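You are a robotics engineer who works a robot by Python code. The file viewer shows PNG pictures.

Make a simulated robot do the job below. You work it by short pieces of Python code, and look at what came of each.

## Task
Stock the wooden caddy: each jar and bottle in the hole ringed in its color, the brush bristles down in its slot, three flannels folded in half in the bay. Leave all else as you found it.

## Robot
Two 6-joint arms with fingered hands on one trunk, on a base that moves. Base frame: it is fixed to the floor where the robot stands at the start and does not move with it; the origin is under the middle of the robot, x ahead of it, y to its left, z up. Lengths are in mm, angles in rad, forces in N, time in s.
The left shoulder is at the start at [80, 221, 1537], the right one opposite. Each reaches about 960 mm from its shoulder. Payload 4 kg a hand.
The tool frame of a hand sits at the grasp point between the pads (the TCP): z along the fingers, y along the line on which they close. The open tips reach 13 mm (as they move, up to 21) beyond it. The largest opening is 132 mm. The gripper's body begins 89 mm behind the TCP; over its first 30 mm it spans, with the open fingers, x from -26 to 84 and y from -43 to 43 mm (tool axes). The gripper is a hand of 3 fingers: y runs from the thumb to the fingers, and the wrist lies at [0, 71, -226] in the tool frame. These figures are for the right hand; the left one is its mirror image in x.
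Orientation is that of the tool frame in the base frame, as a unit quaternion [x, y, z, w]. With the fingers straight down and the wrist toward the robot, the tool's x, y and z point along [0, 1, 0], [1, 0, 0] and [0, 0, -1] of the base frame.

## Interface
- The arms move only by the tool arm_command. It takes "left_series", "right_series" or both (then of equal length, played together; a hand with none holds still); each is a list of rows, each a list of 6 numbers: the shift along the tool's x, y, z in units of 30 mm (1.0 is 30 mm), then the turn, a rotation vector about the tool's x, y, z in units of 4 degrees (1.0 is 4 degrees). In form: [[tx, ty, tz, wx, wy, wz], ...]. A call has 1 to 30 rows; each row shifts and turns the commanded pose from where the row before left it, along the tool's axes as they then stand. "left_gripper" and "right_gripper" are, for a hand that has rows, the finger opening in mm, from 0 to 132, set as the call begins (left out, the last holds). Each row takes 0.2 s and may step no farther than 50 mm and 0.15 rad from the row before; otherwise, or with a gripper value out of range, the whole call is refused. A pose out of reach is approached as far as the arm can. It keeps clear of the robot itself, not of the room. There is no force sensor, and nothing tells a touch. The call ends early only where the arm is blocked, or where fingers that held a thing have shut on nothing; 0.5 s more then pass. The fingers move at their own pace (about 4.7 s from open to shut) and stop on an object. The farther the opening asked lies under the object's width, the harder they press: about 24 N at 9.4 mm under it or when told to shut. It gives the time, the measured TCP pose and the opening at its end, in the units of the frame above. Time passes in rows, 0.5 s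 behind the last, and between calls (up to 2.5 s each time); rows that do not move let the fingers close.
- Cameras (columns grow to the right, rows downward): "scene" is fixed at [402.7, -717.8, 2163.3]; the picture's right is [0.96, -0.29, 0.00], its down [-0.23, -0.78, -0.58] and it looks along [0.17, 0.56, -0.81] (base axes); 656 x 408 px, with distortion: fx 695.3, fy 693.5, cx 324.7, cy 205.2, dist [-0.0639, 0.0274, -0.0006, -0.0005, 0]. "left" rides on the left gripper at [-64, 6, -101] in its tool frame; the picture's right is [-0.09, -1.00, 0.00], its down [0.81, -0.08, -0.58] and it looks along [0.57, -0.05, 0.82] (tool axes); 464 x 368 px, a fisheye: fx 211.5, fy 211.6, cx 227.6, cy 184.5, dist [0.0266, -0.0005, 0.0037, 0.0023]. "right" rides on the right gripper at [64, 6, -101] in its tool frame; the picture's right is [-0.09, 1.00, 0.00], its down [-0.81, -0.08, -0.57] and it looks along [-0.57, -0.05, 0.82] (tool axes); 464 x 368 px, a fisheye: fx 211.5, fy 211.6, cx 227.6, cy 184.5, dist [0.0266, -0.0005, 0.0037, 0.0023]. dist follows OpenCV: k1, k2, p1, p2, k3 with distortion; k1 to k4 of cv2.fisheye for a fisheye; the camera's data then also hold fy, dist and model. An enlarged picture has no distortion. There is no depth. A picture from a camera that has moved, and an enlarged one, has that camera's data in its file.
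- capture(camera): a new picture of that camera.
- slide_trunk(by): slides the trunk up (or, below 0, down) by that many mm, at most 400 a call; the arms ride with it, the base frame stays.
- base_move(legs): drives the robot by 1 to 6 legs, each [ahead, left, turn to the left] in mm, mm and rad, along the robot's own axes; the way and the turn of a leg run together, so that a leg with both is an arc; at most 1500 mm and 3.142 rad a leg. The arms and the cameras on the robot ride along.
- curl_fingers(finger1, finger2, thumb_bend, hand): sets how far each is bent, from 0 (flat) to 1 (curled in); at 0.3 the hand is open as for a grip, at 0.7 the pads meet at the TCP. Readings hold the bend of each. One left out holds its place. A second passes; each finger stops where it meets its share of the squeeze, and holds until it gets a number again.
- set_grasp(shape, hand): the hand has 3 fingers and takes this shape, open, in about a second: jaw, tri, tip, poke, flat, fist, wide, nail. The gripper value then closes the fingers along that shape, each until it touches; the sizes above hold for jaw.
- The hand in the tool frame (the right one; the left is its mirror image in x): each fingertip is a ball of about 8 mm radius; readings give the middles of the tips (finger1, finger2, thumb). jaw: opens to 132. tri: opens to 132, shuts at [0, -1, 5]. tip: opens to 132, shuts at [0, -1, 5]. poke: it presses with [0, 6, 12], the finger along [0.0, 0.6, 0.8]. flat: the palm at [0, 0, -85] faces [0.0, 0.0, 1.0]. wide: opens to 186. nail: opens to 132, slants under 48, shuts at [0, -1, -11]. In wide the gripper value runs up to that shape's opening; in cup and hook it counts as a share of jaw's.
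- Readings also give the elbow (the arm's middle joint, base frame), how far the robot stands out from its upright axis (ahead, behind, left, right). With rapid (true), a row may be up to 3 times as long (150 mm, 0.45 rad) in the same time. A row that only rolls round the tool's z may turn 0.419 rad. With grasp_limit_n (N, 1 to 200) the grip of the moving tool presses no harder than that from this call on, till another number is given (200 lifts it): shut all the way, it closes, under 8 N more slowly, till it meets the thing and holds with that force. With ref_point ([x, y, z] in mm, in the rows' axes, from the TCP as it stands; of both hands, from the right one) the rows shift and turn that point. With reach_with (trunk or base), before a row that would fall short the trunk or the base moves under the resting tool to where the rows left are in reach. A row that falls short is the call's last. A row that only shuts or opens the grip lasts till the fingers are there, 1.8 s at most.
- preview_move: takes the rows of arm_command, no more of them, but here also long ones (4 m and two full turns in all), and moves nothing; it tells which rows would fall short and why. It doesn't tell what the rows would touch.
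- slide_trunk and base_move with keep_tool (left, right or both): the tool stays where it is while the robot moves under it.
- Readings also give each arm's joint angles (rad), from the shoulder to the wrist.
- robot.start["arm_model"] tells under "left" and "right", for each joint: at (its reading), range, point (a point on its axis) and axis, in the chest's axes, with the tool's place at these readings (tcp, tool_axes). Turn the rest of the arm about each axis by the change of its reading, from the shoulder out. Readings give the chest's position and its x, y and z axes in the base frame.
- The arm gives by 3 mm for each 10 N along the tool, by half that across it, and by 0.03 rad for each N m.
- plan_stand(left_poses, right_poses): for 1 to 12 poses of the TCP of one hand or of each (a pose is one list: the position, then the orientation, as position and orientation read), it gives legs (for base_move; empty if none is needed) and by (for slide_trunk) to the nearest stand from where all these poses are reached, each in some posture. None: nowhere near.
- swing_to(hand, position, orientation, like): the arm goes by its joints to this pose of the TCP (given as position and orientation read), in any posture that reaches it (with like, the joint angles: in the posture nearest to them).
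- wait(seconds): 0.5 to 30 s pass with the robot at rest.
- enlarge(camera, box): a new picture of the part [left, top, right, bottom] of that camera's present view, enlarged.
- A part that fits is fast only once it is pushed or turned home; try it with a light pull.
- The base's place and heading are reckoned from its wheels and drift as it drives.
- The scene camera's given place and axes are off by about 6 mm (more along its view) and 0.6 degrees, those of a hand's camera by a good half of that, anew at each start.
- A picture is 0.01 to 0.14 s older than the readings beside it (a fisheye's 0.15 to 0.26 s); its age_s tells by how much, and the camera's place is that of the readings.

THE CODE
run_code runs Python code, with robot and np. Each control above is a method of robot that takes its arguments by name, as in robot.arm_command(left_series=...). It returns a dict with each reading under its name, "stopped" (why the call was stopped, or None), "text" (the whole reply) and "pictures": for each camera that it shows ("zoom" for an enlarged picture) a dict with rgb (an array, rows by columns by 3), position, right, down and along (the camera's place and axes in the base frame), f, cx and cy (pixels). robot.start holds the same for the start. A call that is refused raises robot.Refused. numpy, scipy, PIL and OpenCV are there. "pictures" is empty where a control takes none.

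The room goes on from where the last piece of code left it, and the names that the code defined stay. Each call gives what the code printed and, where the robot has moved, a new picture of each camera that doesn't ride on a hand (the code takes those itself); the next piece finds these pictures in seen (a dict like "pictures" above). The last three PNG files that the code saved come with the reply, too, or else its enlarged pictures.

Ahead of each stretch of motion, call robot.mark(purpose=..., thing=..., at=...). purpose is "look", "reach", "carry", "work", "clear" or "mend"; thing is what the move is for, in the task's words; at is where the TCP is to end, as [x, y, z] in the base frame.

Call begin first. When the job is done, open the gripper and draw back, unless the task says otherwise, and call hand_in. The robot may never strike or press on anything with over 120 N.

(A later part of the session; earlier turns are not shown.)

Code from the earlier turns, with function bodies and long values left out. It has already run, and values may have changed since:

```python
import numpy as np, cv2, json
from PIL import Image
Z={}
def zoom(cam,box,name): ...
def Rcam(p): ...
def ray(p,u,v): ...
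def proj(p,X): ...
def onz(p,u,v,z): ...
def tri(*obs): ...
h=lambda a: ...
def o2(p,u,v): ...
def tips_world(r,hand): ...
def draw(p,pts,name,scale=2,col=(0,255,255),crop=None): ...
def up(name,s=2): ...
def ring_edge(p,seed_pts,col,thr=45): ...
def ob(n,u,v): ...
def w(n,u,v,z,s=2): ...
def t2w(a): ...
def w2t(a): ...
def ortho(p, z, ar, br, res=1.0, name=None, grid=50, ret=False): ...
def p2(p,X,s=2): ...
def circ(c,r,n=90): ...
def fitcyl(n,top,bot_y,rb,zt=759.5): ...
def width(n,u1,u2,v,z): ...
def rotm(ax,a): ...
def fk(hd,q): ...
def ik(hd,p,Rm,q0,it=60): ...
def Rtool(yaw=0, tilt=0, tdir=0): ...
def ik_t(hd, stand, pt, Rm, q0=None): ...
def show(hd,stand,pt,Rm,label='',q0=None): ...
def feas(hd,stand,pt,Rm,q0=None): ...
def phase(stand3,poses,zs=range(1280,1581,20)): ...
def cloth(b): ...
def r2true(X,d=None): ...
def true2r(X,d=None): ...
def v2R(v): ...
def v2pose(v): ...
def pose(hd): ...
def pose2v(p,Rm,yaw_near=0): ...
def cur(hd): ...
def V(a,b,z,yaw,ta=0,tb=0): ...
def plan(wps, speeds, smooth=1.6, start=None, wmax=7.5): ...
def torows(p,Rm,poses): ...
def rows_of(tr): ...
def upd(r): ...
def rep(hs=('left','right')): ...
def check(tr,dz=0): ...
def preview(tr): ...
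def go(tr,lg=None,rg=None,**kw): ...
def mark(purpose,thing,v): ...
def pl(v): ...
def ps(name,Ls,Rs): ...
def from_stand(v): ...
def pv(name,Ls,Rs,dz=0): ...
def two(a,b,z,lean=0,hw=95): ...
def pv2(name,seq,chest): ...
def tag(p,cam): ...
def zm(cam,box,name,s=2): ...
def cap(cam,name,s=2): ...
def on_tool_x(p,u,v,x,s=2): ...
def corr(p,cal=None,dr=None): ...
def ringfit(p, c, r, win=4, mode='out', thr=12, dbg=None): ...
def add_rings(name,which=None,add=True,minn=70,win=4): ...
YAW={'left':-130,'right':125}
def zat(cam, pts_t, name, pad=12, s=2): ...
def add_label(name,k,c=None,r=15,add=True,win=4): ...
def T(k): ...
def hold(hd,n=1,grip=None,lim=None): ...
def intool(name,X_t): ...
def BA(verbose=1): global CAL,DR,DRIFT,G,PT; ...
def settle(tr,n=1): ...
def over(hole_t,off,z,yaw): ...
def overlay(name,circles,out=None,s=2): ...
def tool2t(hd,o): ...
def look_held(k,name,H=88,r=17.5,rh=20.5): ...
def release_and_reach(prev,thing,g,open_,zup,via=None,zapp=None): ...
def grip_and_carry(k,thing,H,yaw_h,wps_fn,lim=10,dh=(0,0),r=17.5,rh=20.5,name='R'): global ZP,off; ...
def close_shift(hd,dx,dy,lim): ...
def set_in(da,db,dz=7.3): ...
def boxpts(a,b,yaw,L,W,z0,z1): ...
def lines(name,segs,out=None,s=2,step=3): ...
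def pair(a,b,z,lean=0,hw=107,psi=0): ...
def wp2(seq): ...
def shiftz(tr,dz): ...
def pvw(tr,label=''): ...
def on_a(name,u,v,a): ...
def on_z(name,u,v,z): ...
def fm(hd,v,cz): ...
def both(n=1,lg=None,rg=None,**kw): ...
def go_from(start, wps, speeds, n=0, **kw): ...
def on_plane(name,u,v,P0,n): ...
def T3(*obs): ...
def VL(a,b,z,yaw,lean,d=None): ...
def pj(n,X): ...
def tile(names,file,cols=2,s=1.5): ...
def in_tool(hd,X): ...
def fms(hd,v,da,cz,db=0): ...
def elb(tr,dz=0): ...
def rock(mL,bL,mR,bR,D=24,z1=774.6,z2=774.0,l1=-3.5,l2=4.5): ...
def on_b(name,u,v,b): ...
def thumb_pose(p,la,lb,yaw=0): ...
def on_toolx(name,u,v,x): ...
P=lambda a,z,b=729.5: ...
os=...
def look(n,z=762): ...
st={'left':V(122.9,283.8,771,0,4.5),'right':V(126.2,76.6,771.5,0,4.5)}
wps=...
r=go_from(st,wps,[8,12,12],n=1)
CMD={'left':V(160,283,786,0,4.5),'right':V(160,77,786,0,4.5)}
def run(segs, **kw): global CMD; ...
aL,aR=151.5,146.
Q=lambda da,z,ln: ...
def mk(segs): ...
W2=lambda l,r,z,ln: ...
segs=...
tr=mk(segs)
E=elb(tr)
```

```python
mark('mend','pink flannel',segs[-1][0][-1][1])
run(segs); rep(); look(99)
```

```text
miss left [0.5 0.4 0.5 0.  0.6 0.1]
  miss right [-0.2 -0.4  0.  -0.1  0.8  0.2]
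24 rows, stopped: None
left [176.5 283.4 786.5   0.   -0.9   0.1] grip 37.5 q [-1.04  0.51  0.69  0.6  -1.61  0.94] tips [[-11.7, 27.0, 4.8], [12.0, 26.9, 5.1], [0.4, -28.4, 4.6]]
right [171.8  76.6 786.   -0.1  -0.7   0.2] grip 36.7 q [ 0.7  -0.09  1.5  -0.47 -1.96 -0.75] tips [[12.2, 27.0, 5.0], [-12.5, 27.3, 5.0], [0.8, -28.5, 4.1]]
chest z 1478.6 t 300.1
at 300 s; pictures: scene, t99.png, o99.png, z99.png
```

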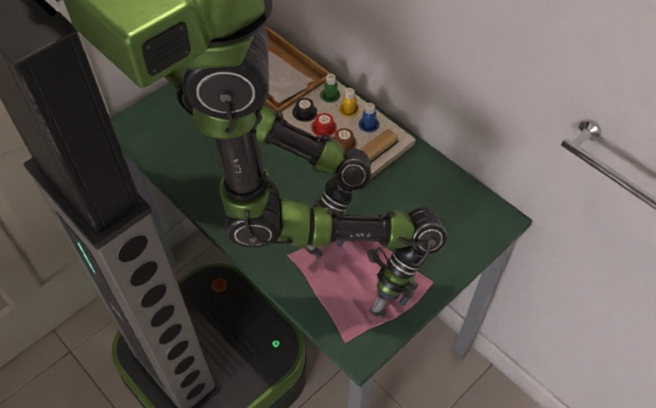

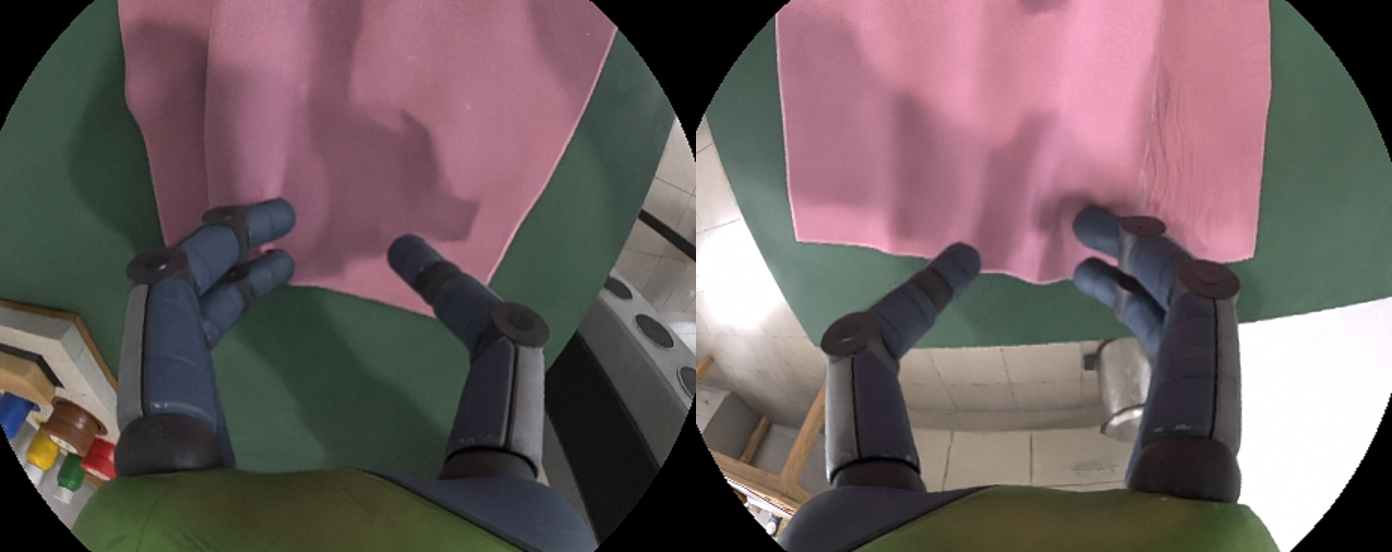

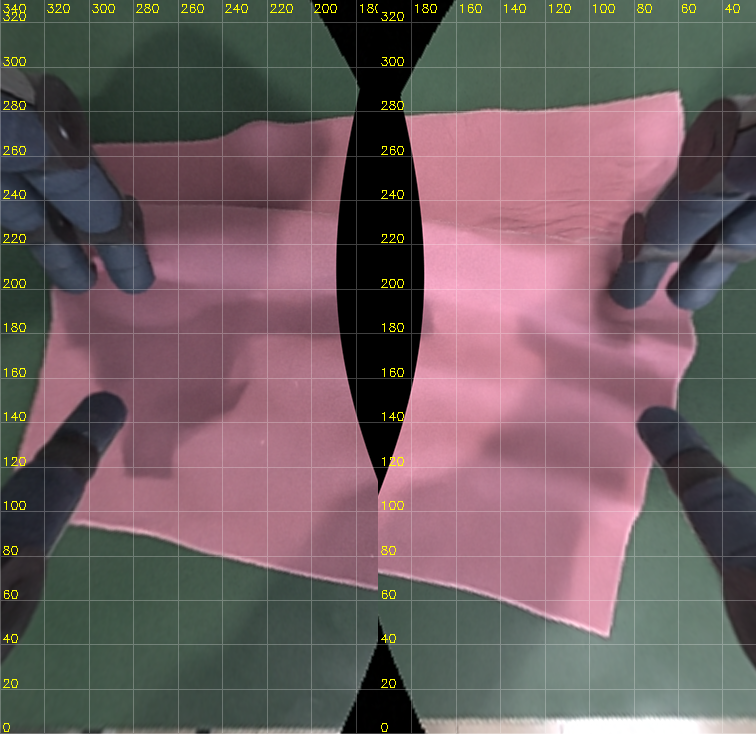

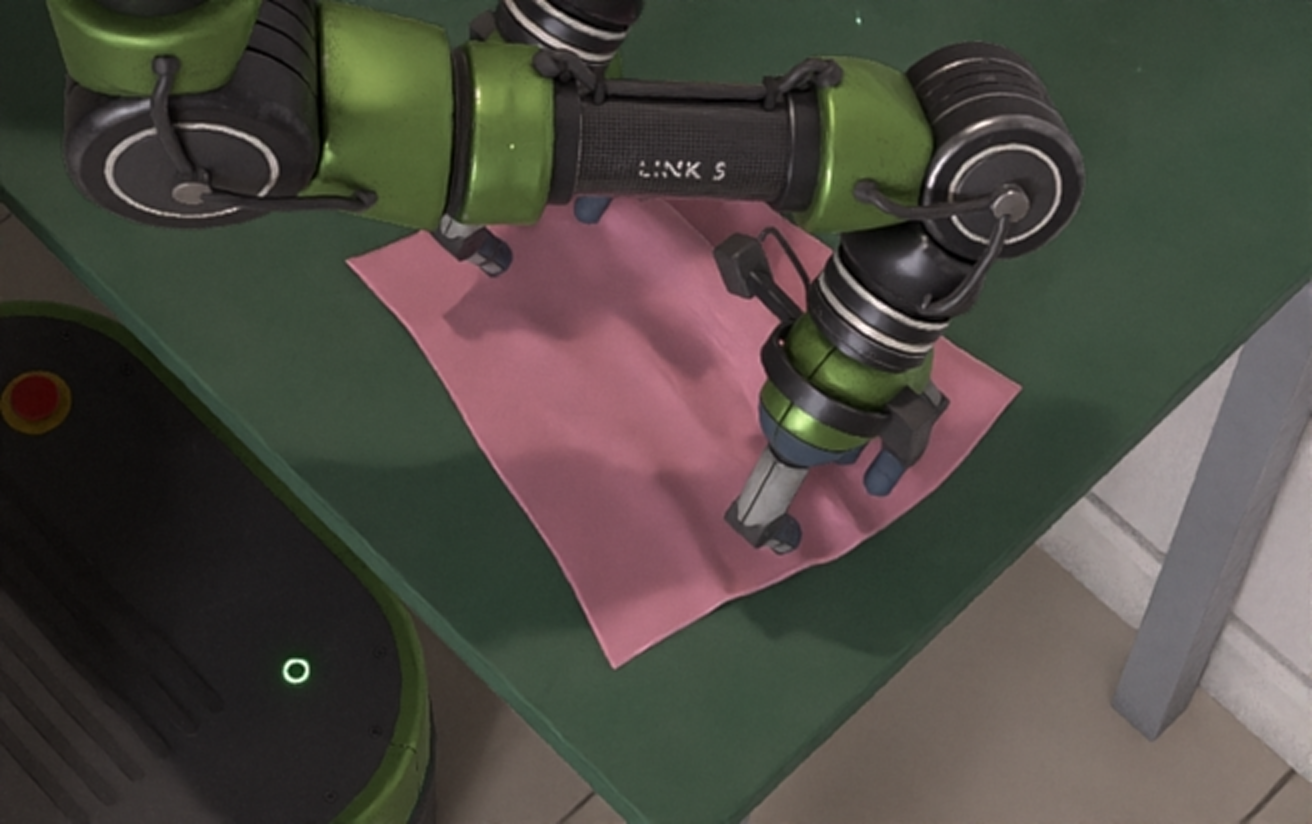

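```python
cap('left','L99'); zm('left',[70,0,240,200],'Lz99')
ortho(Z['z99'],762,(10,340),(20,380),0.45,'oz99.png',20)
print('nl',on_z('z99',346,260,762),'nr',on_z('z99',615,667,762),'fr',on_z('z99',1021,387,762))
```

```text
nl [ 99.44 342.73 762.  ] nr [ 43.53  88.58 762.  ] fr [294.38  56.59 762.  ]
at 300 s; pictures: L99.png, Lz99.png, oz99.png
```

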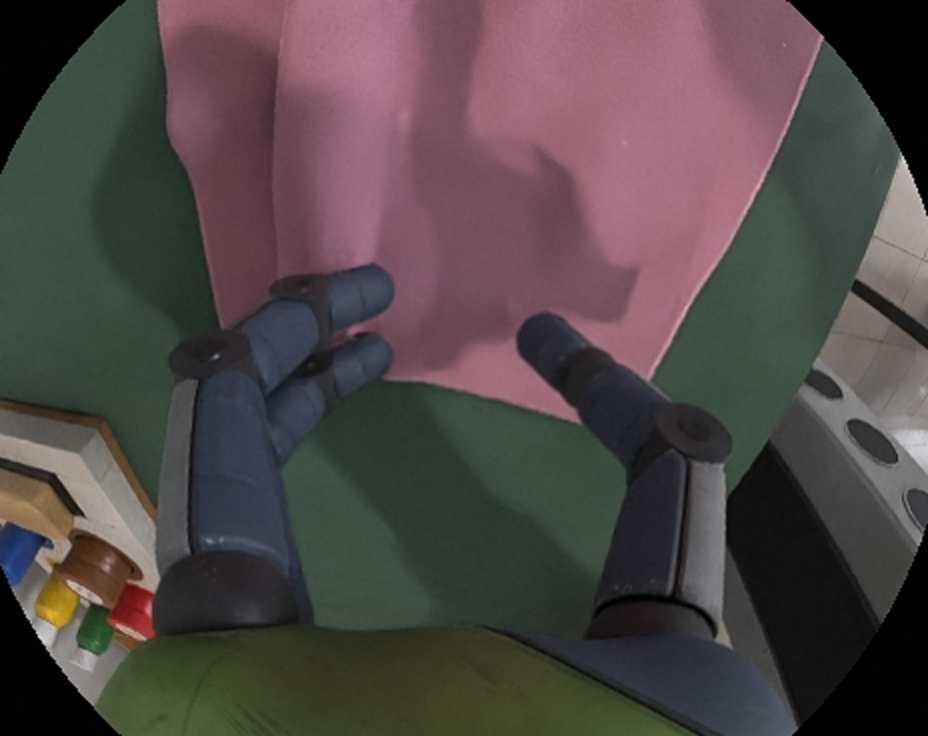

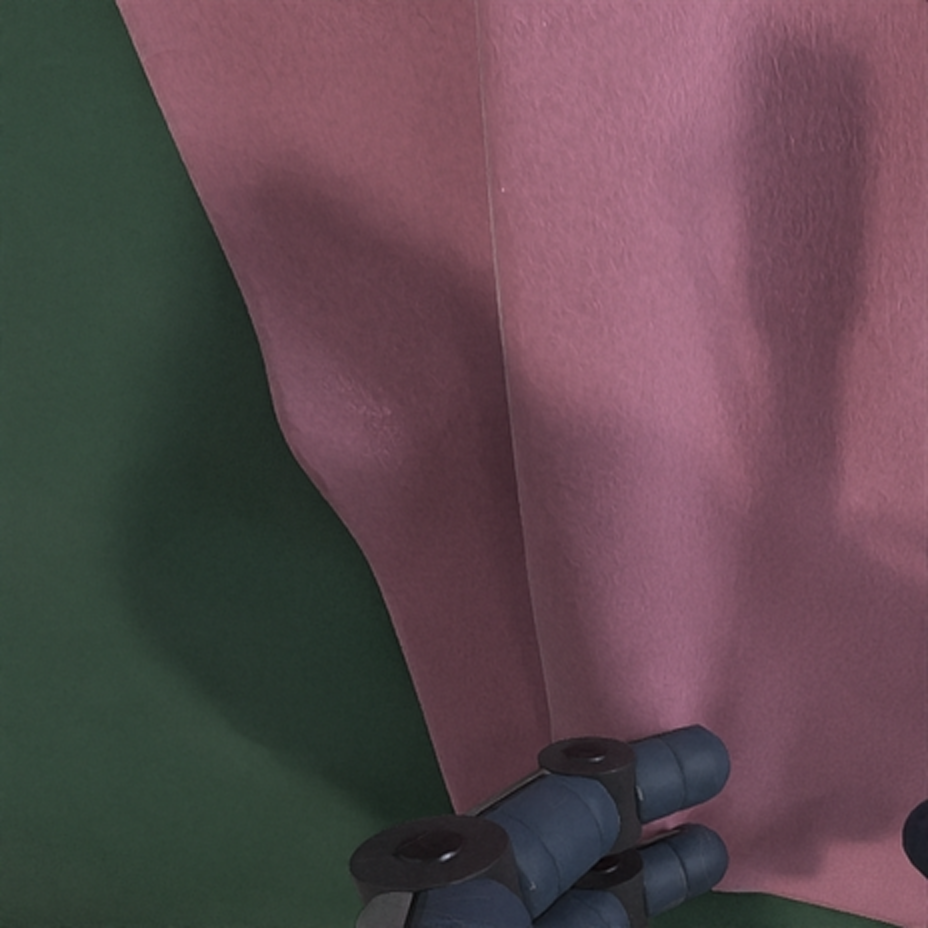

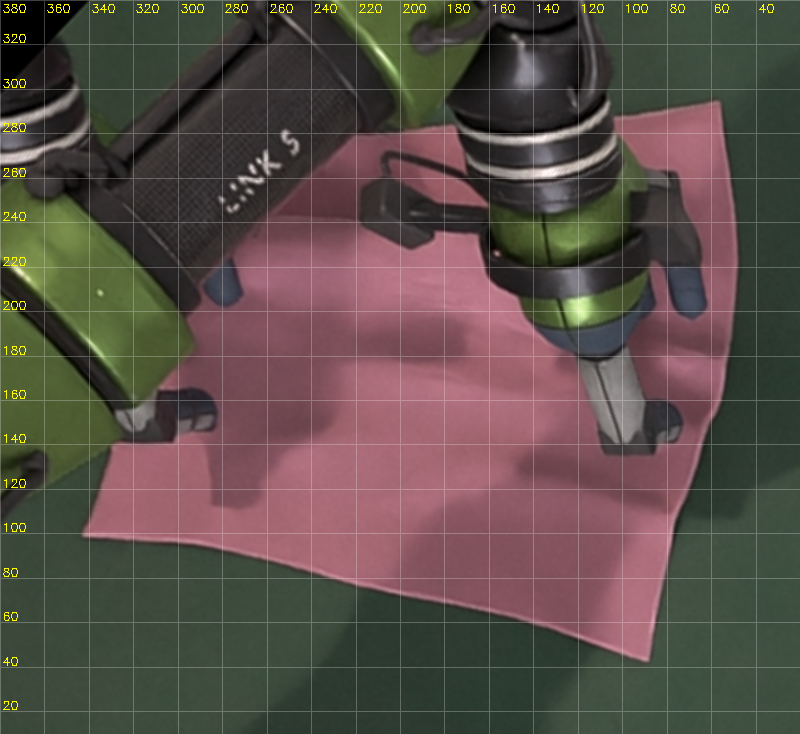

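```python
def TP(l,r,dz,ln=10):
    # thumbs' places; dz above the pressing height
    out=[]
    for p in (l,r):
        v=V(0,0,0,0,ln); v[:3]=np.array([p[0],p[1],768.2+dz])-v2R(v)@np.array([0,-27.8,4.3]); out.append(v)
    return tuple(out)
print(TP((150,283),(150,77),0,4.5))
l0,r0,l1,r1=(119.6,305.7),(77.7,113.8),(37,258),(59,62)
lm,rm=(77,284),(65.5,87.5)
segs=[([TP((140,292),(128,88),24,5),TP(l0,r0,16),TP(l0,r0,0)],[18,22,6],1),([TP(lm,rm,0),TP(l1,r1,0)],[12,12],1)]
tr=mk(segs); check(tr); print(pvw(tr)); E=elb(tr); print(np.c_[tr['left'][:,:3],E['left'][:,:3],E['left'][:,12:14],E['right'][:,12:14]].round(2))
```

```text
(array([177.38, 283.  , 774.67,   0.  ,   4.5 ,   0.  ]), array([177.38,  77.  , 774.67,   0.  ,   4.5 ,   0.  ]))
 check left rows 19 err 0.0 margin (np.float64(0.36), 4, 1) end q [-1.34  0.36  0.93  0.52 -1.44  1.23] wrist max a 240 b 604 elbow min z 1129
 check right rows 19 err 0.0 margin (np.float64(0.05), 4, 0) end q [ 1.05 -0.28  1.68 -0.45 -1.67 -1.03] wrist max a 234 b 366 elbow min z 1102
 every row is in reach
True
[[ 172.9   286.21  790.6    83.84  556.77 1161.2     0.38    0.01    0.05    0.  ]
 [ 166.45  292.36  797.73   64.92  577.94 1145.22    0.36    0.      0.1     0.01]
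 [ 158.96  297.43  796.67   54.76  588.98 1138.05    0.37    0.01    0.14    0.01]
 [ 151.34  302.38  794.63   46.01  598.71 1132.43    0.39    0.      0.2     0.01]
 [ 146.37  305.61  791.34   40.92  604.24 1129.47    0.4     0.      0.24    0.  ]
 [ 146.23  305.7   785.75   41.63  602.51 1130.23    0.42    0.      0.26    0.  ]
 [ 146.23  305.7   780.09   42.58  600.41 1131.17    0.44    0.      0.27    0.  ]
 [ 146.23  305.7   777.26   43.06  599.34 1131.66    0.45    0.03    0.28    0.02]
 [ 146.23  305.7   777.26   43.06  599.34 1131.66    0.45    0.03    0.28    0.02]
 [ 140.91  302.99  777.26   41.51  598.26 1131.8     0.45    0.05    0.29    0.04]
 [ 130.27  297.57  777.26   38.48  595.86 1132.22    0.46    0.      0.29    0.  ]
 [ 119.63  292.15  777.26   35.49  593.24 1132.78    0.48    0.      0.3     0.  ]
 [ 109.    286.73  777.26   32.55  590.35 1133.51    0.49    0.      0.31    0.  ]
 [  98.67  280.77  777.26   29.89  586.5  1134.72    0.51    0.      0.32    0.  ]
 [  88.66  274.27  777.26   27.48  581.65 1136.47    0.52    0.      0.32    0.  ]
 [  78.65  267.76  777.26   25.01  576.49 1138.45    0.54    0.      0.33    0.  ]
 [  68.64  261.25  777.26   22.46  571.01 1140.68    0.54    0.      0.33    0.  ]
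 [  63.63  258.    777.26   21.16  568.13 1141.9     0.53    0.      0.34    0.03]
 [  63.63  258.    777.26   21.16  568.13 1141.9     0.53    0.      0.34    0.03]]
at 300 s; pictures: scene
```

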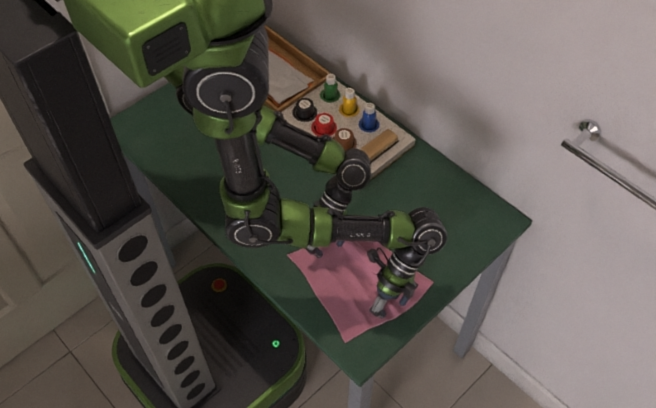

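```python
mark('mend','pink flannel',segs[-1][0][-1][1])
run(segs); rep()
def look(n,z=762,ar=(-10,330)):
    cap('left',f'L{n}',0); cap('right',f'R{n}',0); tile([f'L{n}',f'R{n}'],f't{n}.png')
    ortho(Z[f'L{n}'],z,ar,(150,350),0.5,'oL.png',20); ortho(Z[f'R{n}'],z,ar,(0,200),0.5,'oR.png',20)
    im=np.hstack([np.array(Image.open('oL.png')),np.array(Image.open('oR.png'))]); Image.fromarray(im).save(f'o{n}.png')
    os.remove('oL.png'); os.remove('oR.png')
    zat('scene',[[0,20,760],[0,335,760],[320,335,760],[320,20,760]],f'z{n}',pad=8)
look(100)
```

```text
miss left [ 2.5  0.4  2.4 -0.1  0.4 -0. ]
  miss right [ 0.4  2.3  2.3 -0.4  0.1  0.4]
19 rows, stopped: None
left [ 66.2 258.4 779.7  -0.1  10.4  -0. ] grip 38.4 q [-1.35  0.37  0.93  0.5  -1.44  1.25] tips [[-11.7, 27.0, 4.8], [12.0, 26.9, 5.1], [0.4, -28.4, 4.6]]
right [ 86.1  64.3 779.6  -0.4  10.1   0.4] grip 38.1 q [ 1.06 -0.28  1.68 -0.45 -1.68 -1.05] tips [[12.2, 27.0, 5.0], [-12.5, 27.3, 5.0], [0.8, -28.5, 4.1]]
chest z 1478.7 t 304.5
at 305 s; pictures: scene, t100.png, o100.png, z100.png
```

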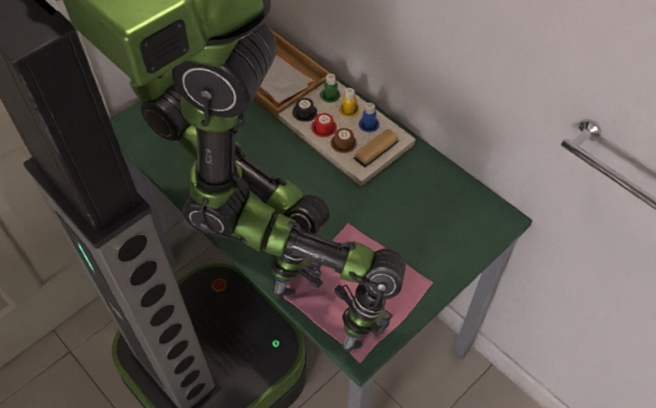

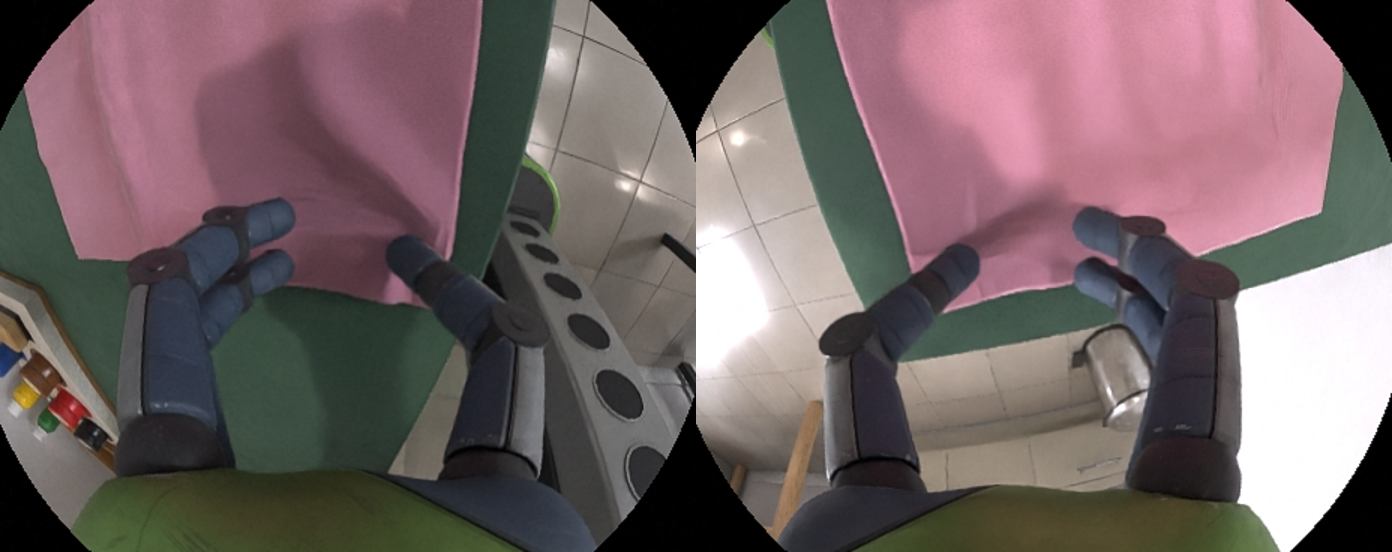

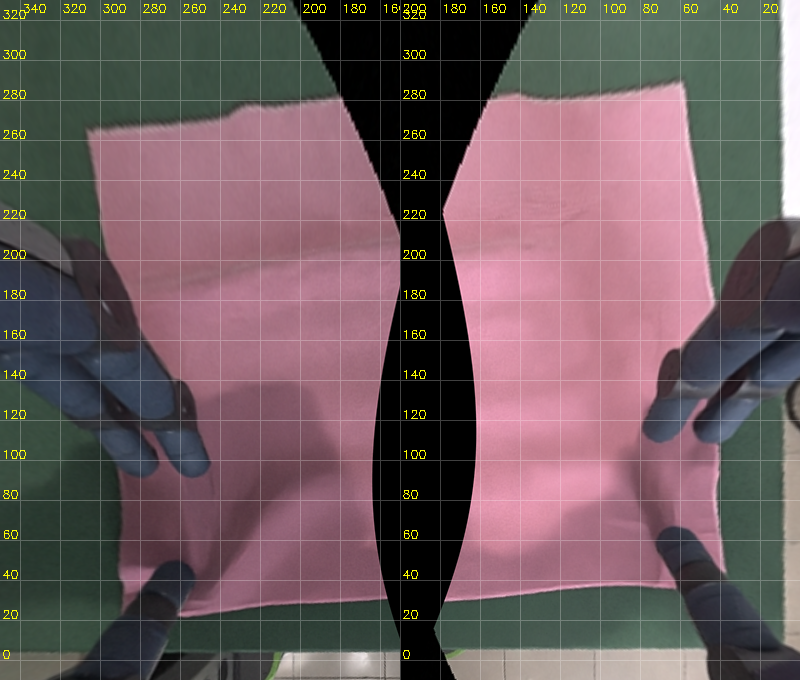

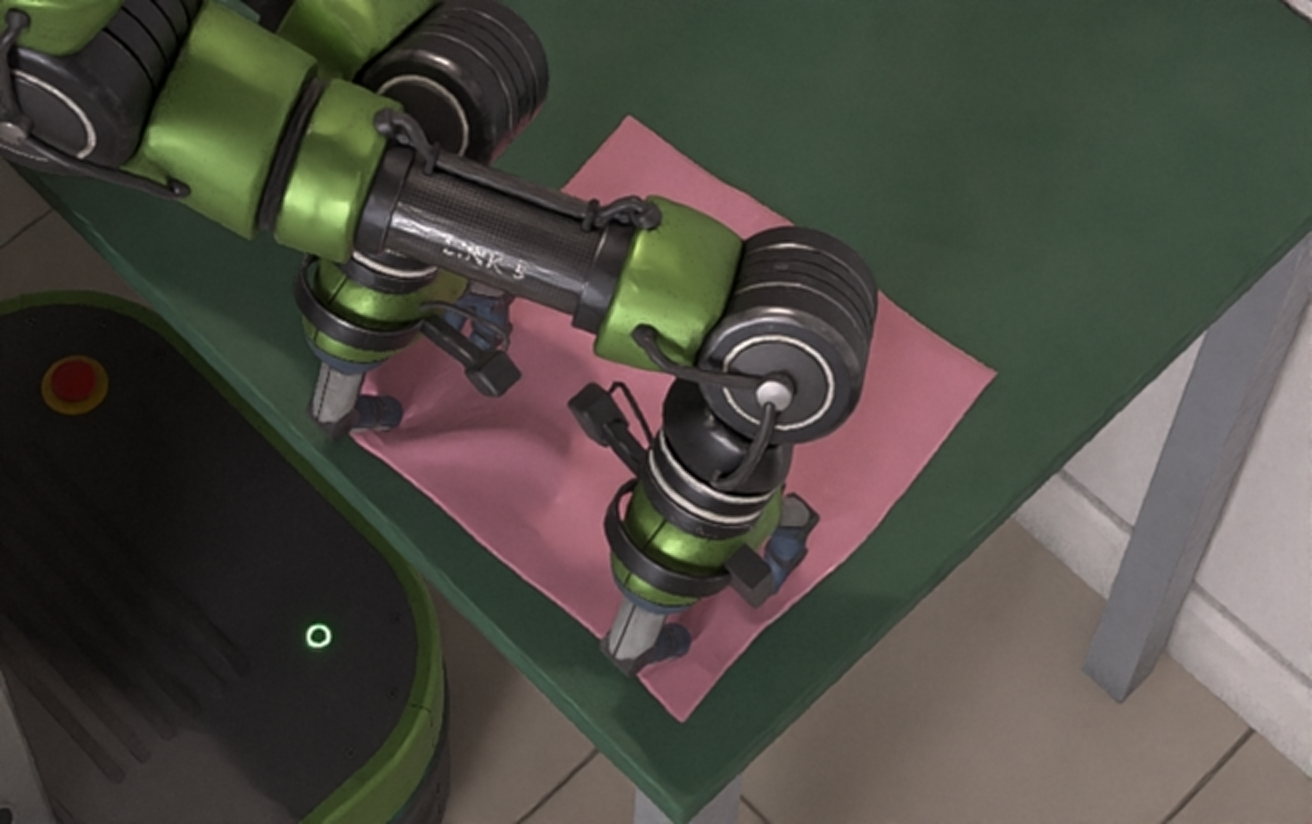

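```python
PSI=6.
fv=np.array([np.cos(np.radians(PSI)),np.sin(np.radians(PSI))])
def HP(cl,cr,d,z,ln):
    return tuple(V(c[0]+d*fv[0],c[1]+d*fv[1],z,PSI,ln*fv[0],ln*fv[1]) for c in (cl,cr))
cL=np.array([170.5,271])-27*fv; cR=np.array([189.5,74.5])-27*fv; print(cL,cR)
segs=[([TP((39,258.5),(59.5,64),6),TP((42,259),(62,64),22),HP(cL,cR,-20,797,2),HP(cL,cR,0,788,-1)],[6,14,26,12],1)]
tr=mk(segs); check(tr)
if pvw(tr):
    mark('reach','pink flannel',segs[-1][0][-1][1]); run(segs); rep(); look(101)
```

```text
[143.65 268.18] [162.65  71.68]
 check left rows 9 err 0.0 margin (np.float64(0.46), 4, 4) end q [-1.1   0.48  0.75  0.66 -1.54  1.07] wrist max a 218 b 577 elbow min z 1139
 check right rows 9 err 0.0 margin (np.float64(0.1), 4, 8) end q [ 0.7  -0.1   1.52 -0.53 -1.91 -0.86] wrist max a 237 b 352 elbow min z 1102
 every row is in reach
  miss left [-0.3  0.1 -0.3  0.2  0.5  0. ]
  miss right [-0.4 -0.8 -0.1 -0.1  0.5  0.2]
9 rows, stopped: None
left [143.4 268.2 787.7   6.2  -0.5  -0.1] grip 38.9 q [-1.11  0.46  0.79  0.65 -1.54  1.09] tips [[-11.7, 27.0, 4.8], [12.0, 26.9, 5.1], [0.5, -28.8, 3.7]]
right [162.2  70.9 787.9   5.9  -0.5   0.1] grip 36.7 q [ 0.71 -0.12  1.54 -0.52 -1.91 -0.87] tips [[12.2, 27.0, 5.0], [-12.5, 27.3, 5.0], [0.8, -28.5, 4.1]]
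chest z 1478.6 t 306.7
at 307 s; pictures: scene, t101.png, o101.png, z101.png
```

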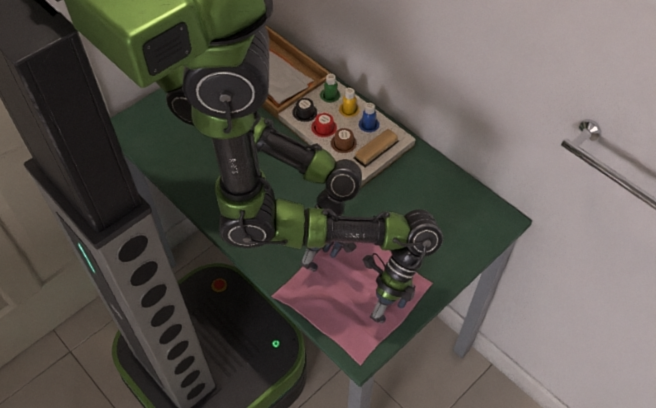

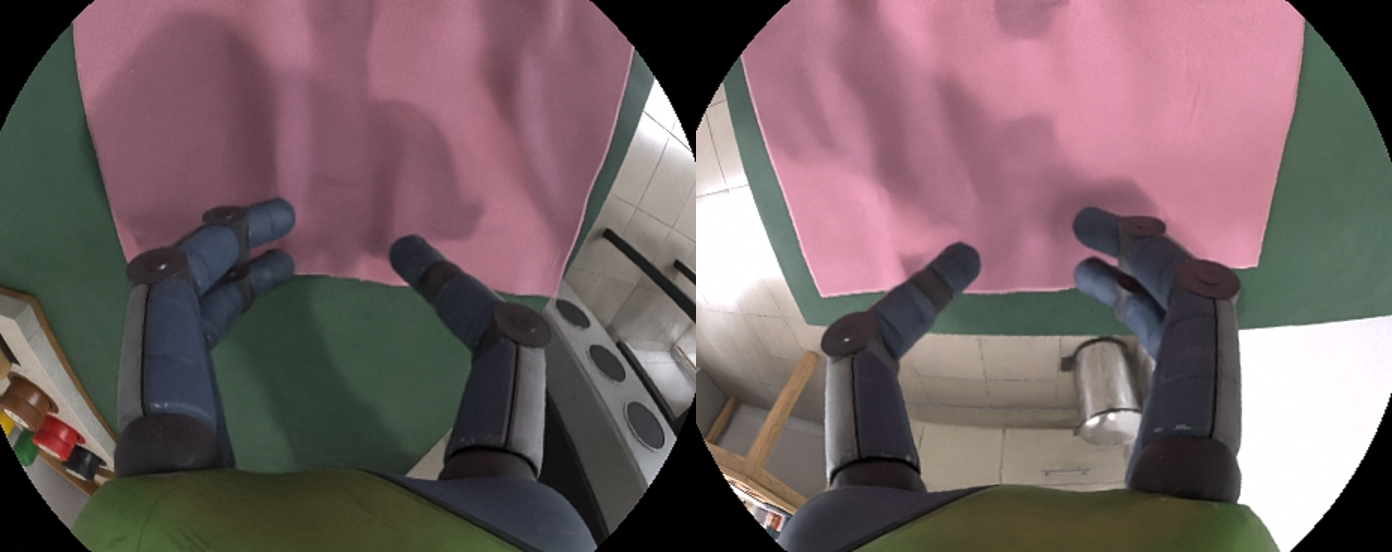

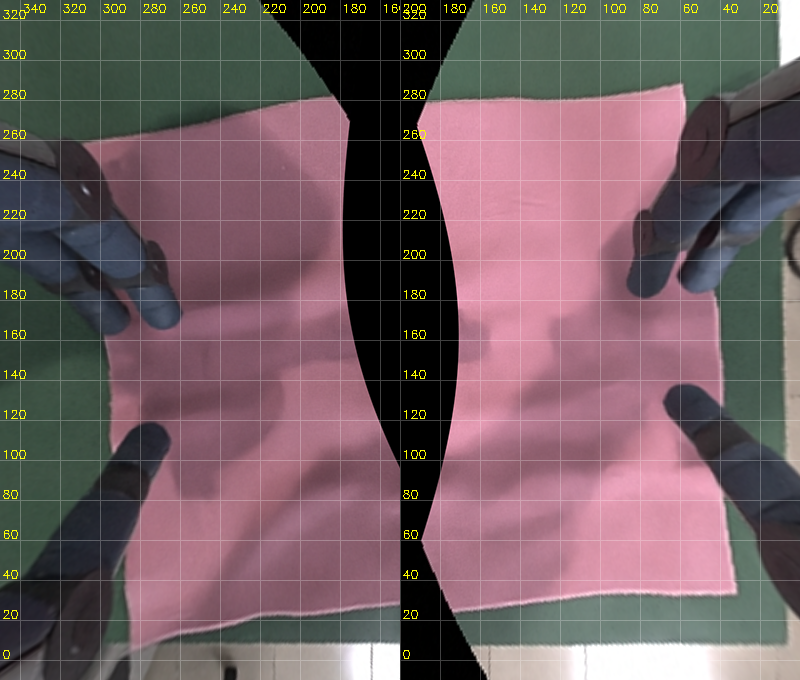

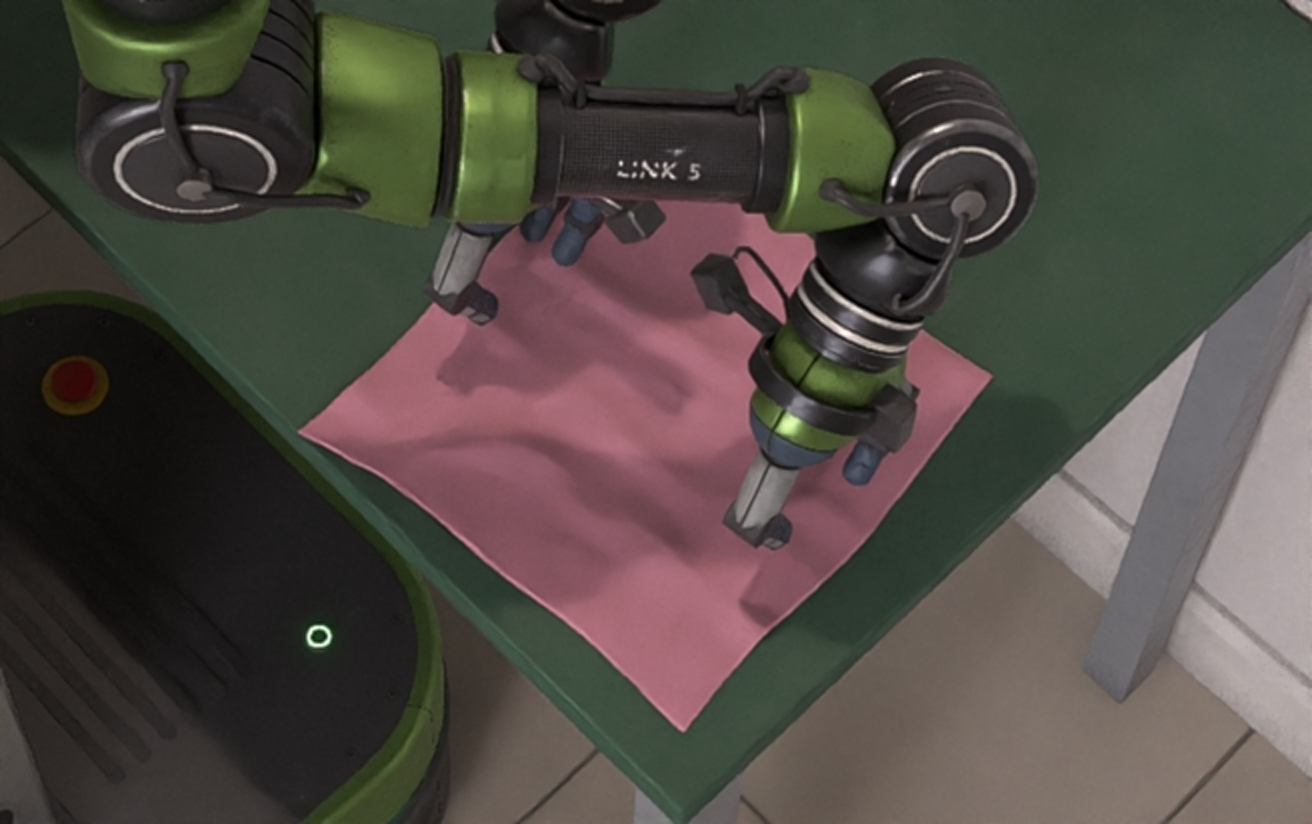

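```python
cL=np.array([132.5,268.5]); cR=np.array([152,71.5])
segs=[([HP(cL,cR,0,783,4.5),HP(cL,cR,0,774.8,4.5)],[8,5],1),([HP(cL,cR,27,774.8,4.5)],[7],1)]
tr=mk(segs); check(tr)
if pvw(tr):
    mark('work','pink flannel',segs[-1][0][-1][1]); run(segs); rep(); look(102)
```

```text
check left rows 12 err 0.0 margin (np.float64(0.47), 4, 0) end q [-1.11  0.47  0.75  0.58 -1.48  1.07] wrist max a 212 b 562 elbow min z 1151
 check right rows 12 err 0.0 margin (np.float64(0.12), 4, 0) end q [ 0.71 -0.11  1.51 -0.45 -1.83 -0.83] wrist max a 231 b 308 elbow min z 1101
 every row is in reach
  miss left [-1.1 -1.   2.1  0.1 -0.  -0. ]
  miss right [-0.2 -0.6  0.7 -0.1  0.3 -0.1]
12 rows, stopped: None
left [158.2 270.3 776.9   6.1   4.4   0.4] grip 35.6 q [-1.11  0.46  0.76  0.58 -1.48  1.09] tips [[-11.7, 27.0, 4.8], [12.0, 26.9, 5.1], [0.5, -24.6, 3.2]]
right [178.7  73.7 775.5   5.9   4.8   0.4] grip 33.9 q [ 0.72 -0.12  1.52 -0.45 -1.82 -0.84] tips [[12.2, 27.0, 5.0], [-12.5, 27.3, 5.0], [-0.4, -20.6, 2.5]]
chest z 1478.5 t 309.6
at 310 s; pictures: scene, t102.png, o102.png, z102.png
```

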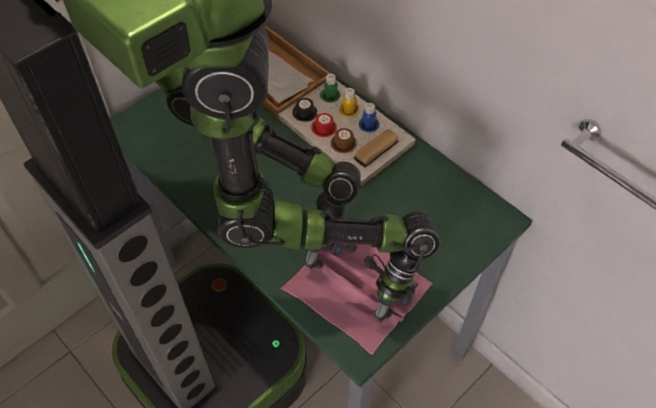

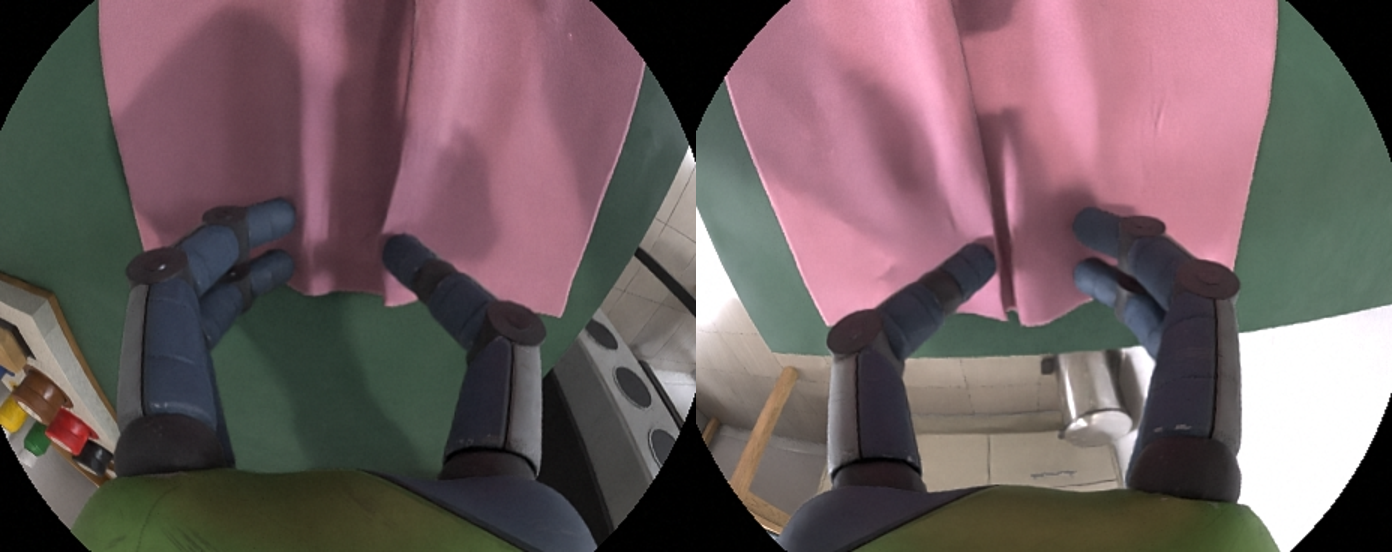

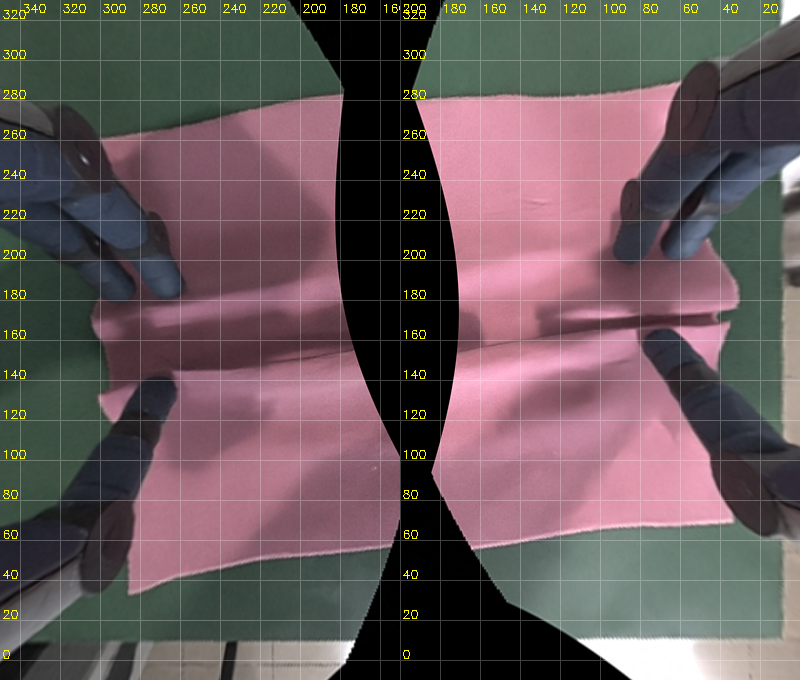

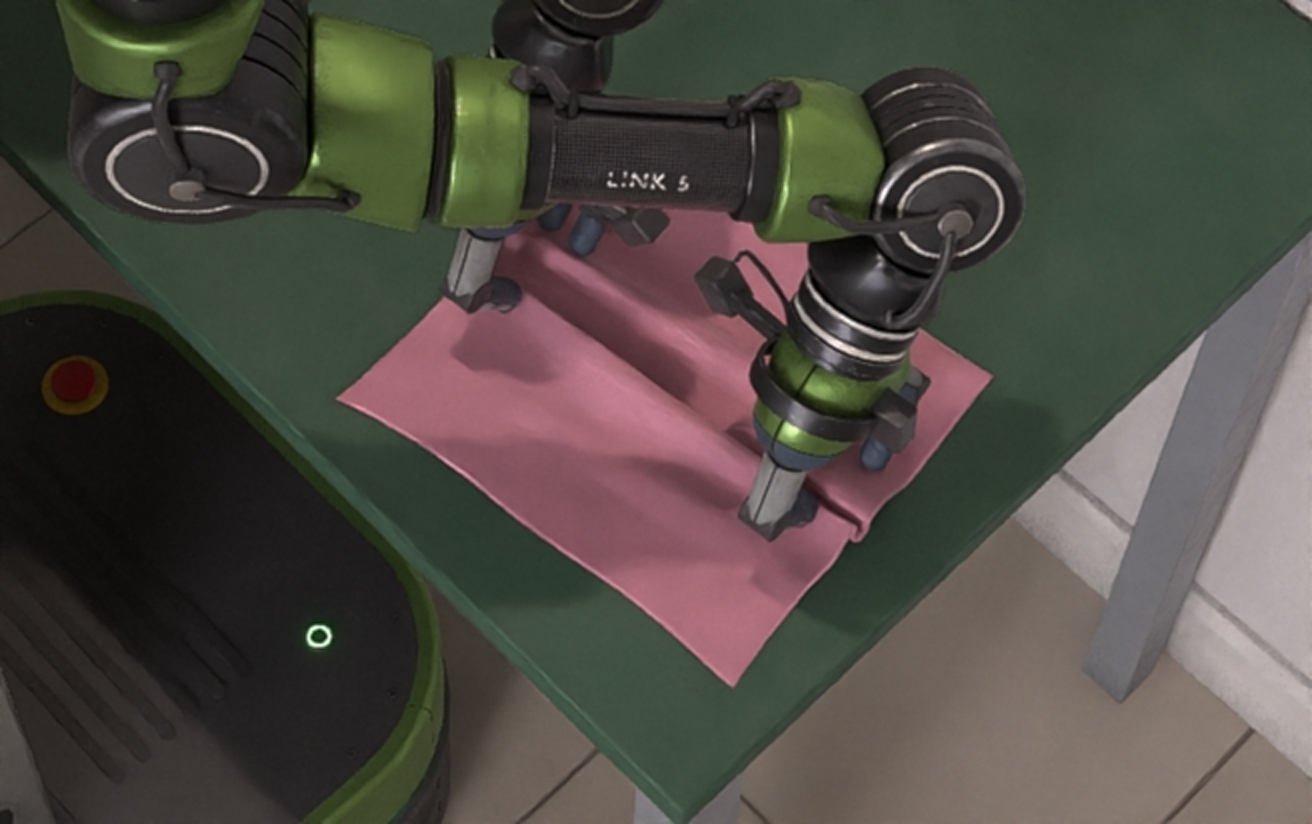

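```python
zm('left',[170,110,310,230],'Lz102'); zm('right',[150,120,290,240],'Rz102')
```

```text
at 310 s; pictures: Lz102.png, Rz102.png
```

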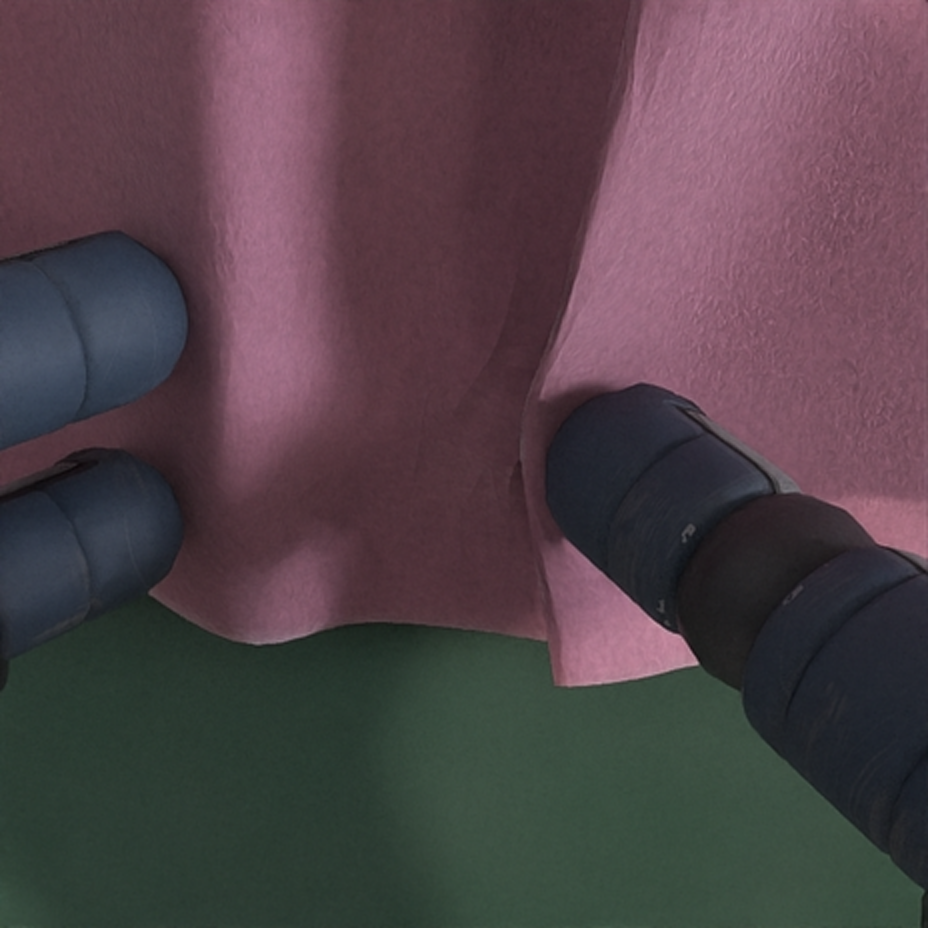

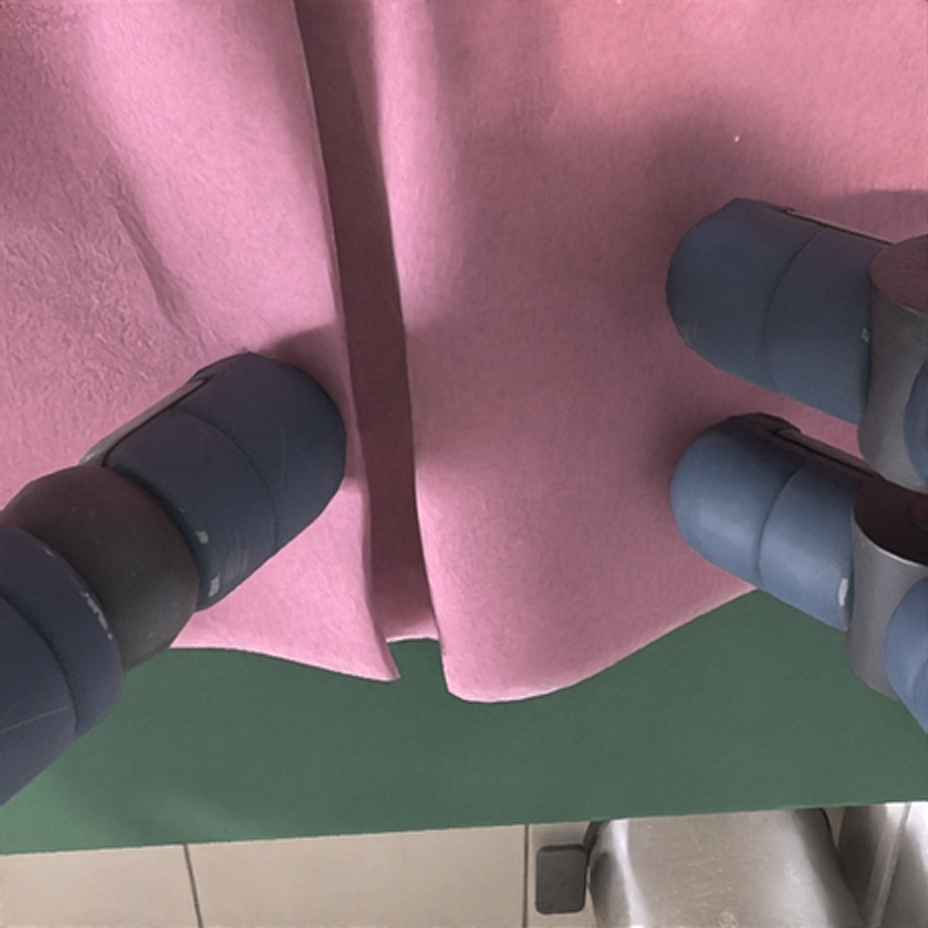

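```python
def TP(l,r,dz,ln=10):
    out=[]
    for p in (l,r):
        v=V(0,0,0,PSI,ln*fv[0],ln*fv[1]); v[:3]=np.array([p[0],p[1],768.6+dz])-v2R(v)@np.array([0,-27.8,4.3]); out.append(v)
    return tuple(out)
l0,r0=np.array([68.,259.5]),np.array([94.,65.]); l1,r1=l0-39*fv,r0-43*fv
c0L,c0R=cL+25*fv,cR+25*fv
fL=np.array([262,283.])-88*fv; fR=np.array([282,85.])-88*fv
nL,nR=fL-27*fv,fR-27*fv; print(nL,nR)
segs=[([HP(c0L,c0R,0,781,4.5),HP(c0L,c0R,-8,796,6),TP(l0+8*fv,r0+8*fv,20),TP(l0,r0,8),TP(l0,r0,0)],[6,14,22,12,5],1),
      ([TP(l1,r1,0)],[10],1),
      ([TP(l1+2*fv,r1+2*fv,6),TP(l1+5*fv,r1+5*fv,22),HP(nL,nR,-20,797,2),HP(nL,nR,0,788,-1.5)],[6,14,26,12],1)]
tr=mk(segs); check(tr)
if pvw(tr):
    mark('mend','pink flannel',segs[-1][0][-1][1]); run(segs); rep(); look(103)
```

```text
[147.63 270.98] [167.63  72.98]
 check left rows 26 err 0.0 margin (np.float64(0.45), 4, 22) end q [-1.08  0.47  0.76  0.66 -1.55  1.06] wrist max a 224 b 582 elbow min z 1136
 check right rows 26 err 0.0 margin (np.float64(0.08), 4, 25) end q [ 0.68 -0.09  1.51 -0.53 -1.93 -0.84] wrist max a 244 b 356 elbow min z 1101
 left hand would fall short: row 19 (row 19: the arm would meet the other arm; short by 3.0 mm and 0.0 rad; another posture of the arm reaches the last pose; with reach_with the robot looks for a place from which the rows are in reach)
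at 310 s; pictures: scene
```

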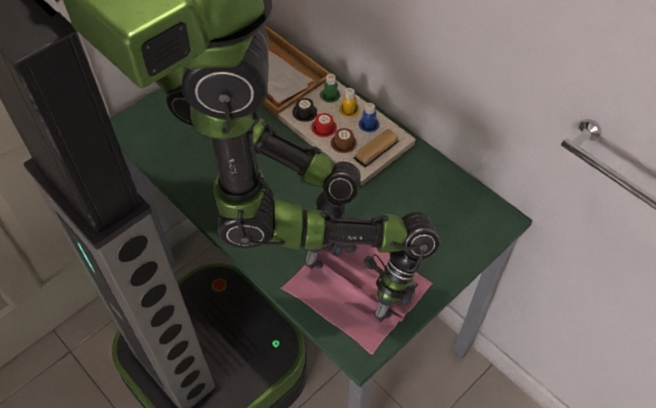

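```python
l0,r0=np.array([67.,268.]),np.array([94.,62.]); l1,r1=l0-39*fv,r0-43*fv
segs=[([HP(c0L,c0R,0,781,4.5),HP(c0L,c0R,-8,796,6),TP(l0+8*fv,r0+8*fv,20),TP(l0,r0,8),TP(l0,r0,0)],[6,14,22,12,5],1),
      ([TP(l1,r1,0)],[10],1),
      ([TP(l1+2*fv,r1+2*fv,6),TP(l1+8*fv,r1+8*fv,22),HP(nL,nR,-20,797,2),HP(nL,nR,0,788,-1.5)],[6,14,26,12],1)]
tr=mk(segs); check(tr)
if pvw(tr):
    mark('mend','pink flannel',segs[-1][0][-1][1]); run(segs); rep(); look(103)
```

```text
check left rows 26 err 0.0 margin (np.float64(0.45), 4, 22) end q [-1.08  0.47  0.76  0.66 -1.55  1.06] wrist max a 224 b 590 elbow min z 1132
 check right rows 26 err 0.0 margin (np.float64(0.08), 4, 25) end q [ 0.68 -0.09  1.51 -0.53 -1.93 -0.84] wrist max a 244 b 354 elbow min z 1101
 every row is in reach
  miss left [ 0.7  0.  -0.2  0.2  0.7  0.1]
  miss right [-0.2 -0.4 -0.5 -0.1  0.7  0.3]
26 rows, stopped: None
left [148.3 271.  787.8   6.2  -0.8  -0. ] grip 38.1 q [-1.09  0.46  0.78  0.65 -1.55  1.08] tips [[-11.7, 27.0, 4.8], [12.0, 26.9, 5.1], [-0.3, -28.2, 4.4]]
right [167.4  72.5 787.5   5.9  -0.8   0.1] grip 37.2 q [ 0.7  -0.1   1.52 -0.52 -1.92 -0.85] tips [[12.2, 27.0, 5.0], [-12.5, 27.3, 5.0], [-0.6, -28.2, 3.8]]
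chest z 1478.6 t 315.6
at 316 s; pictures: scene, t103.png, o103.png, z103.png
```

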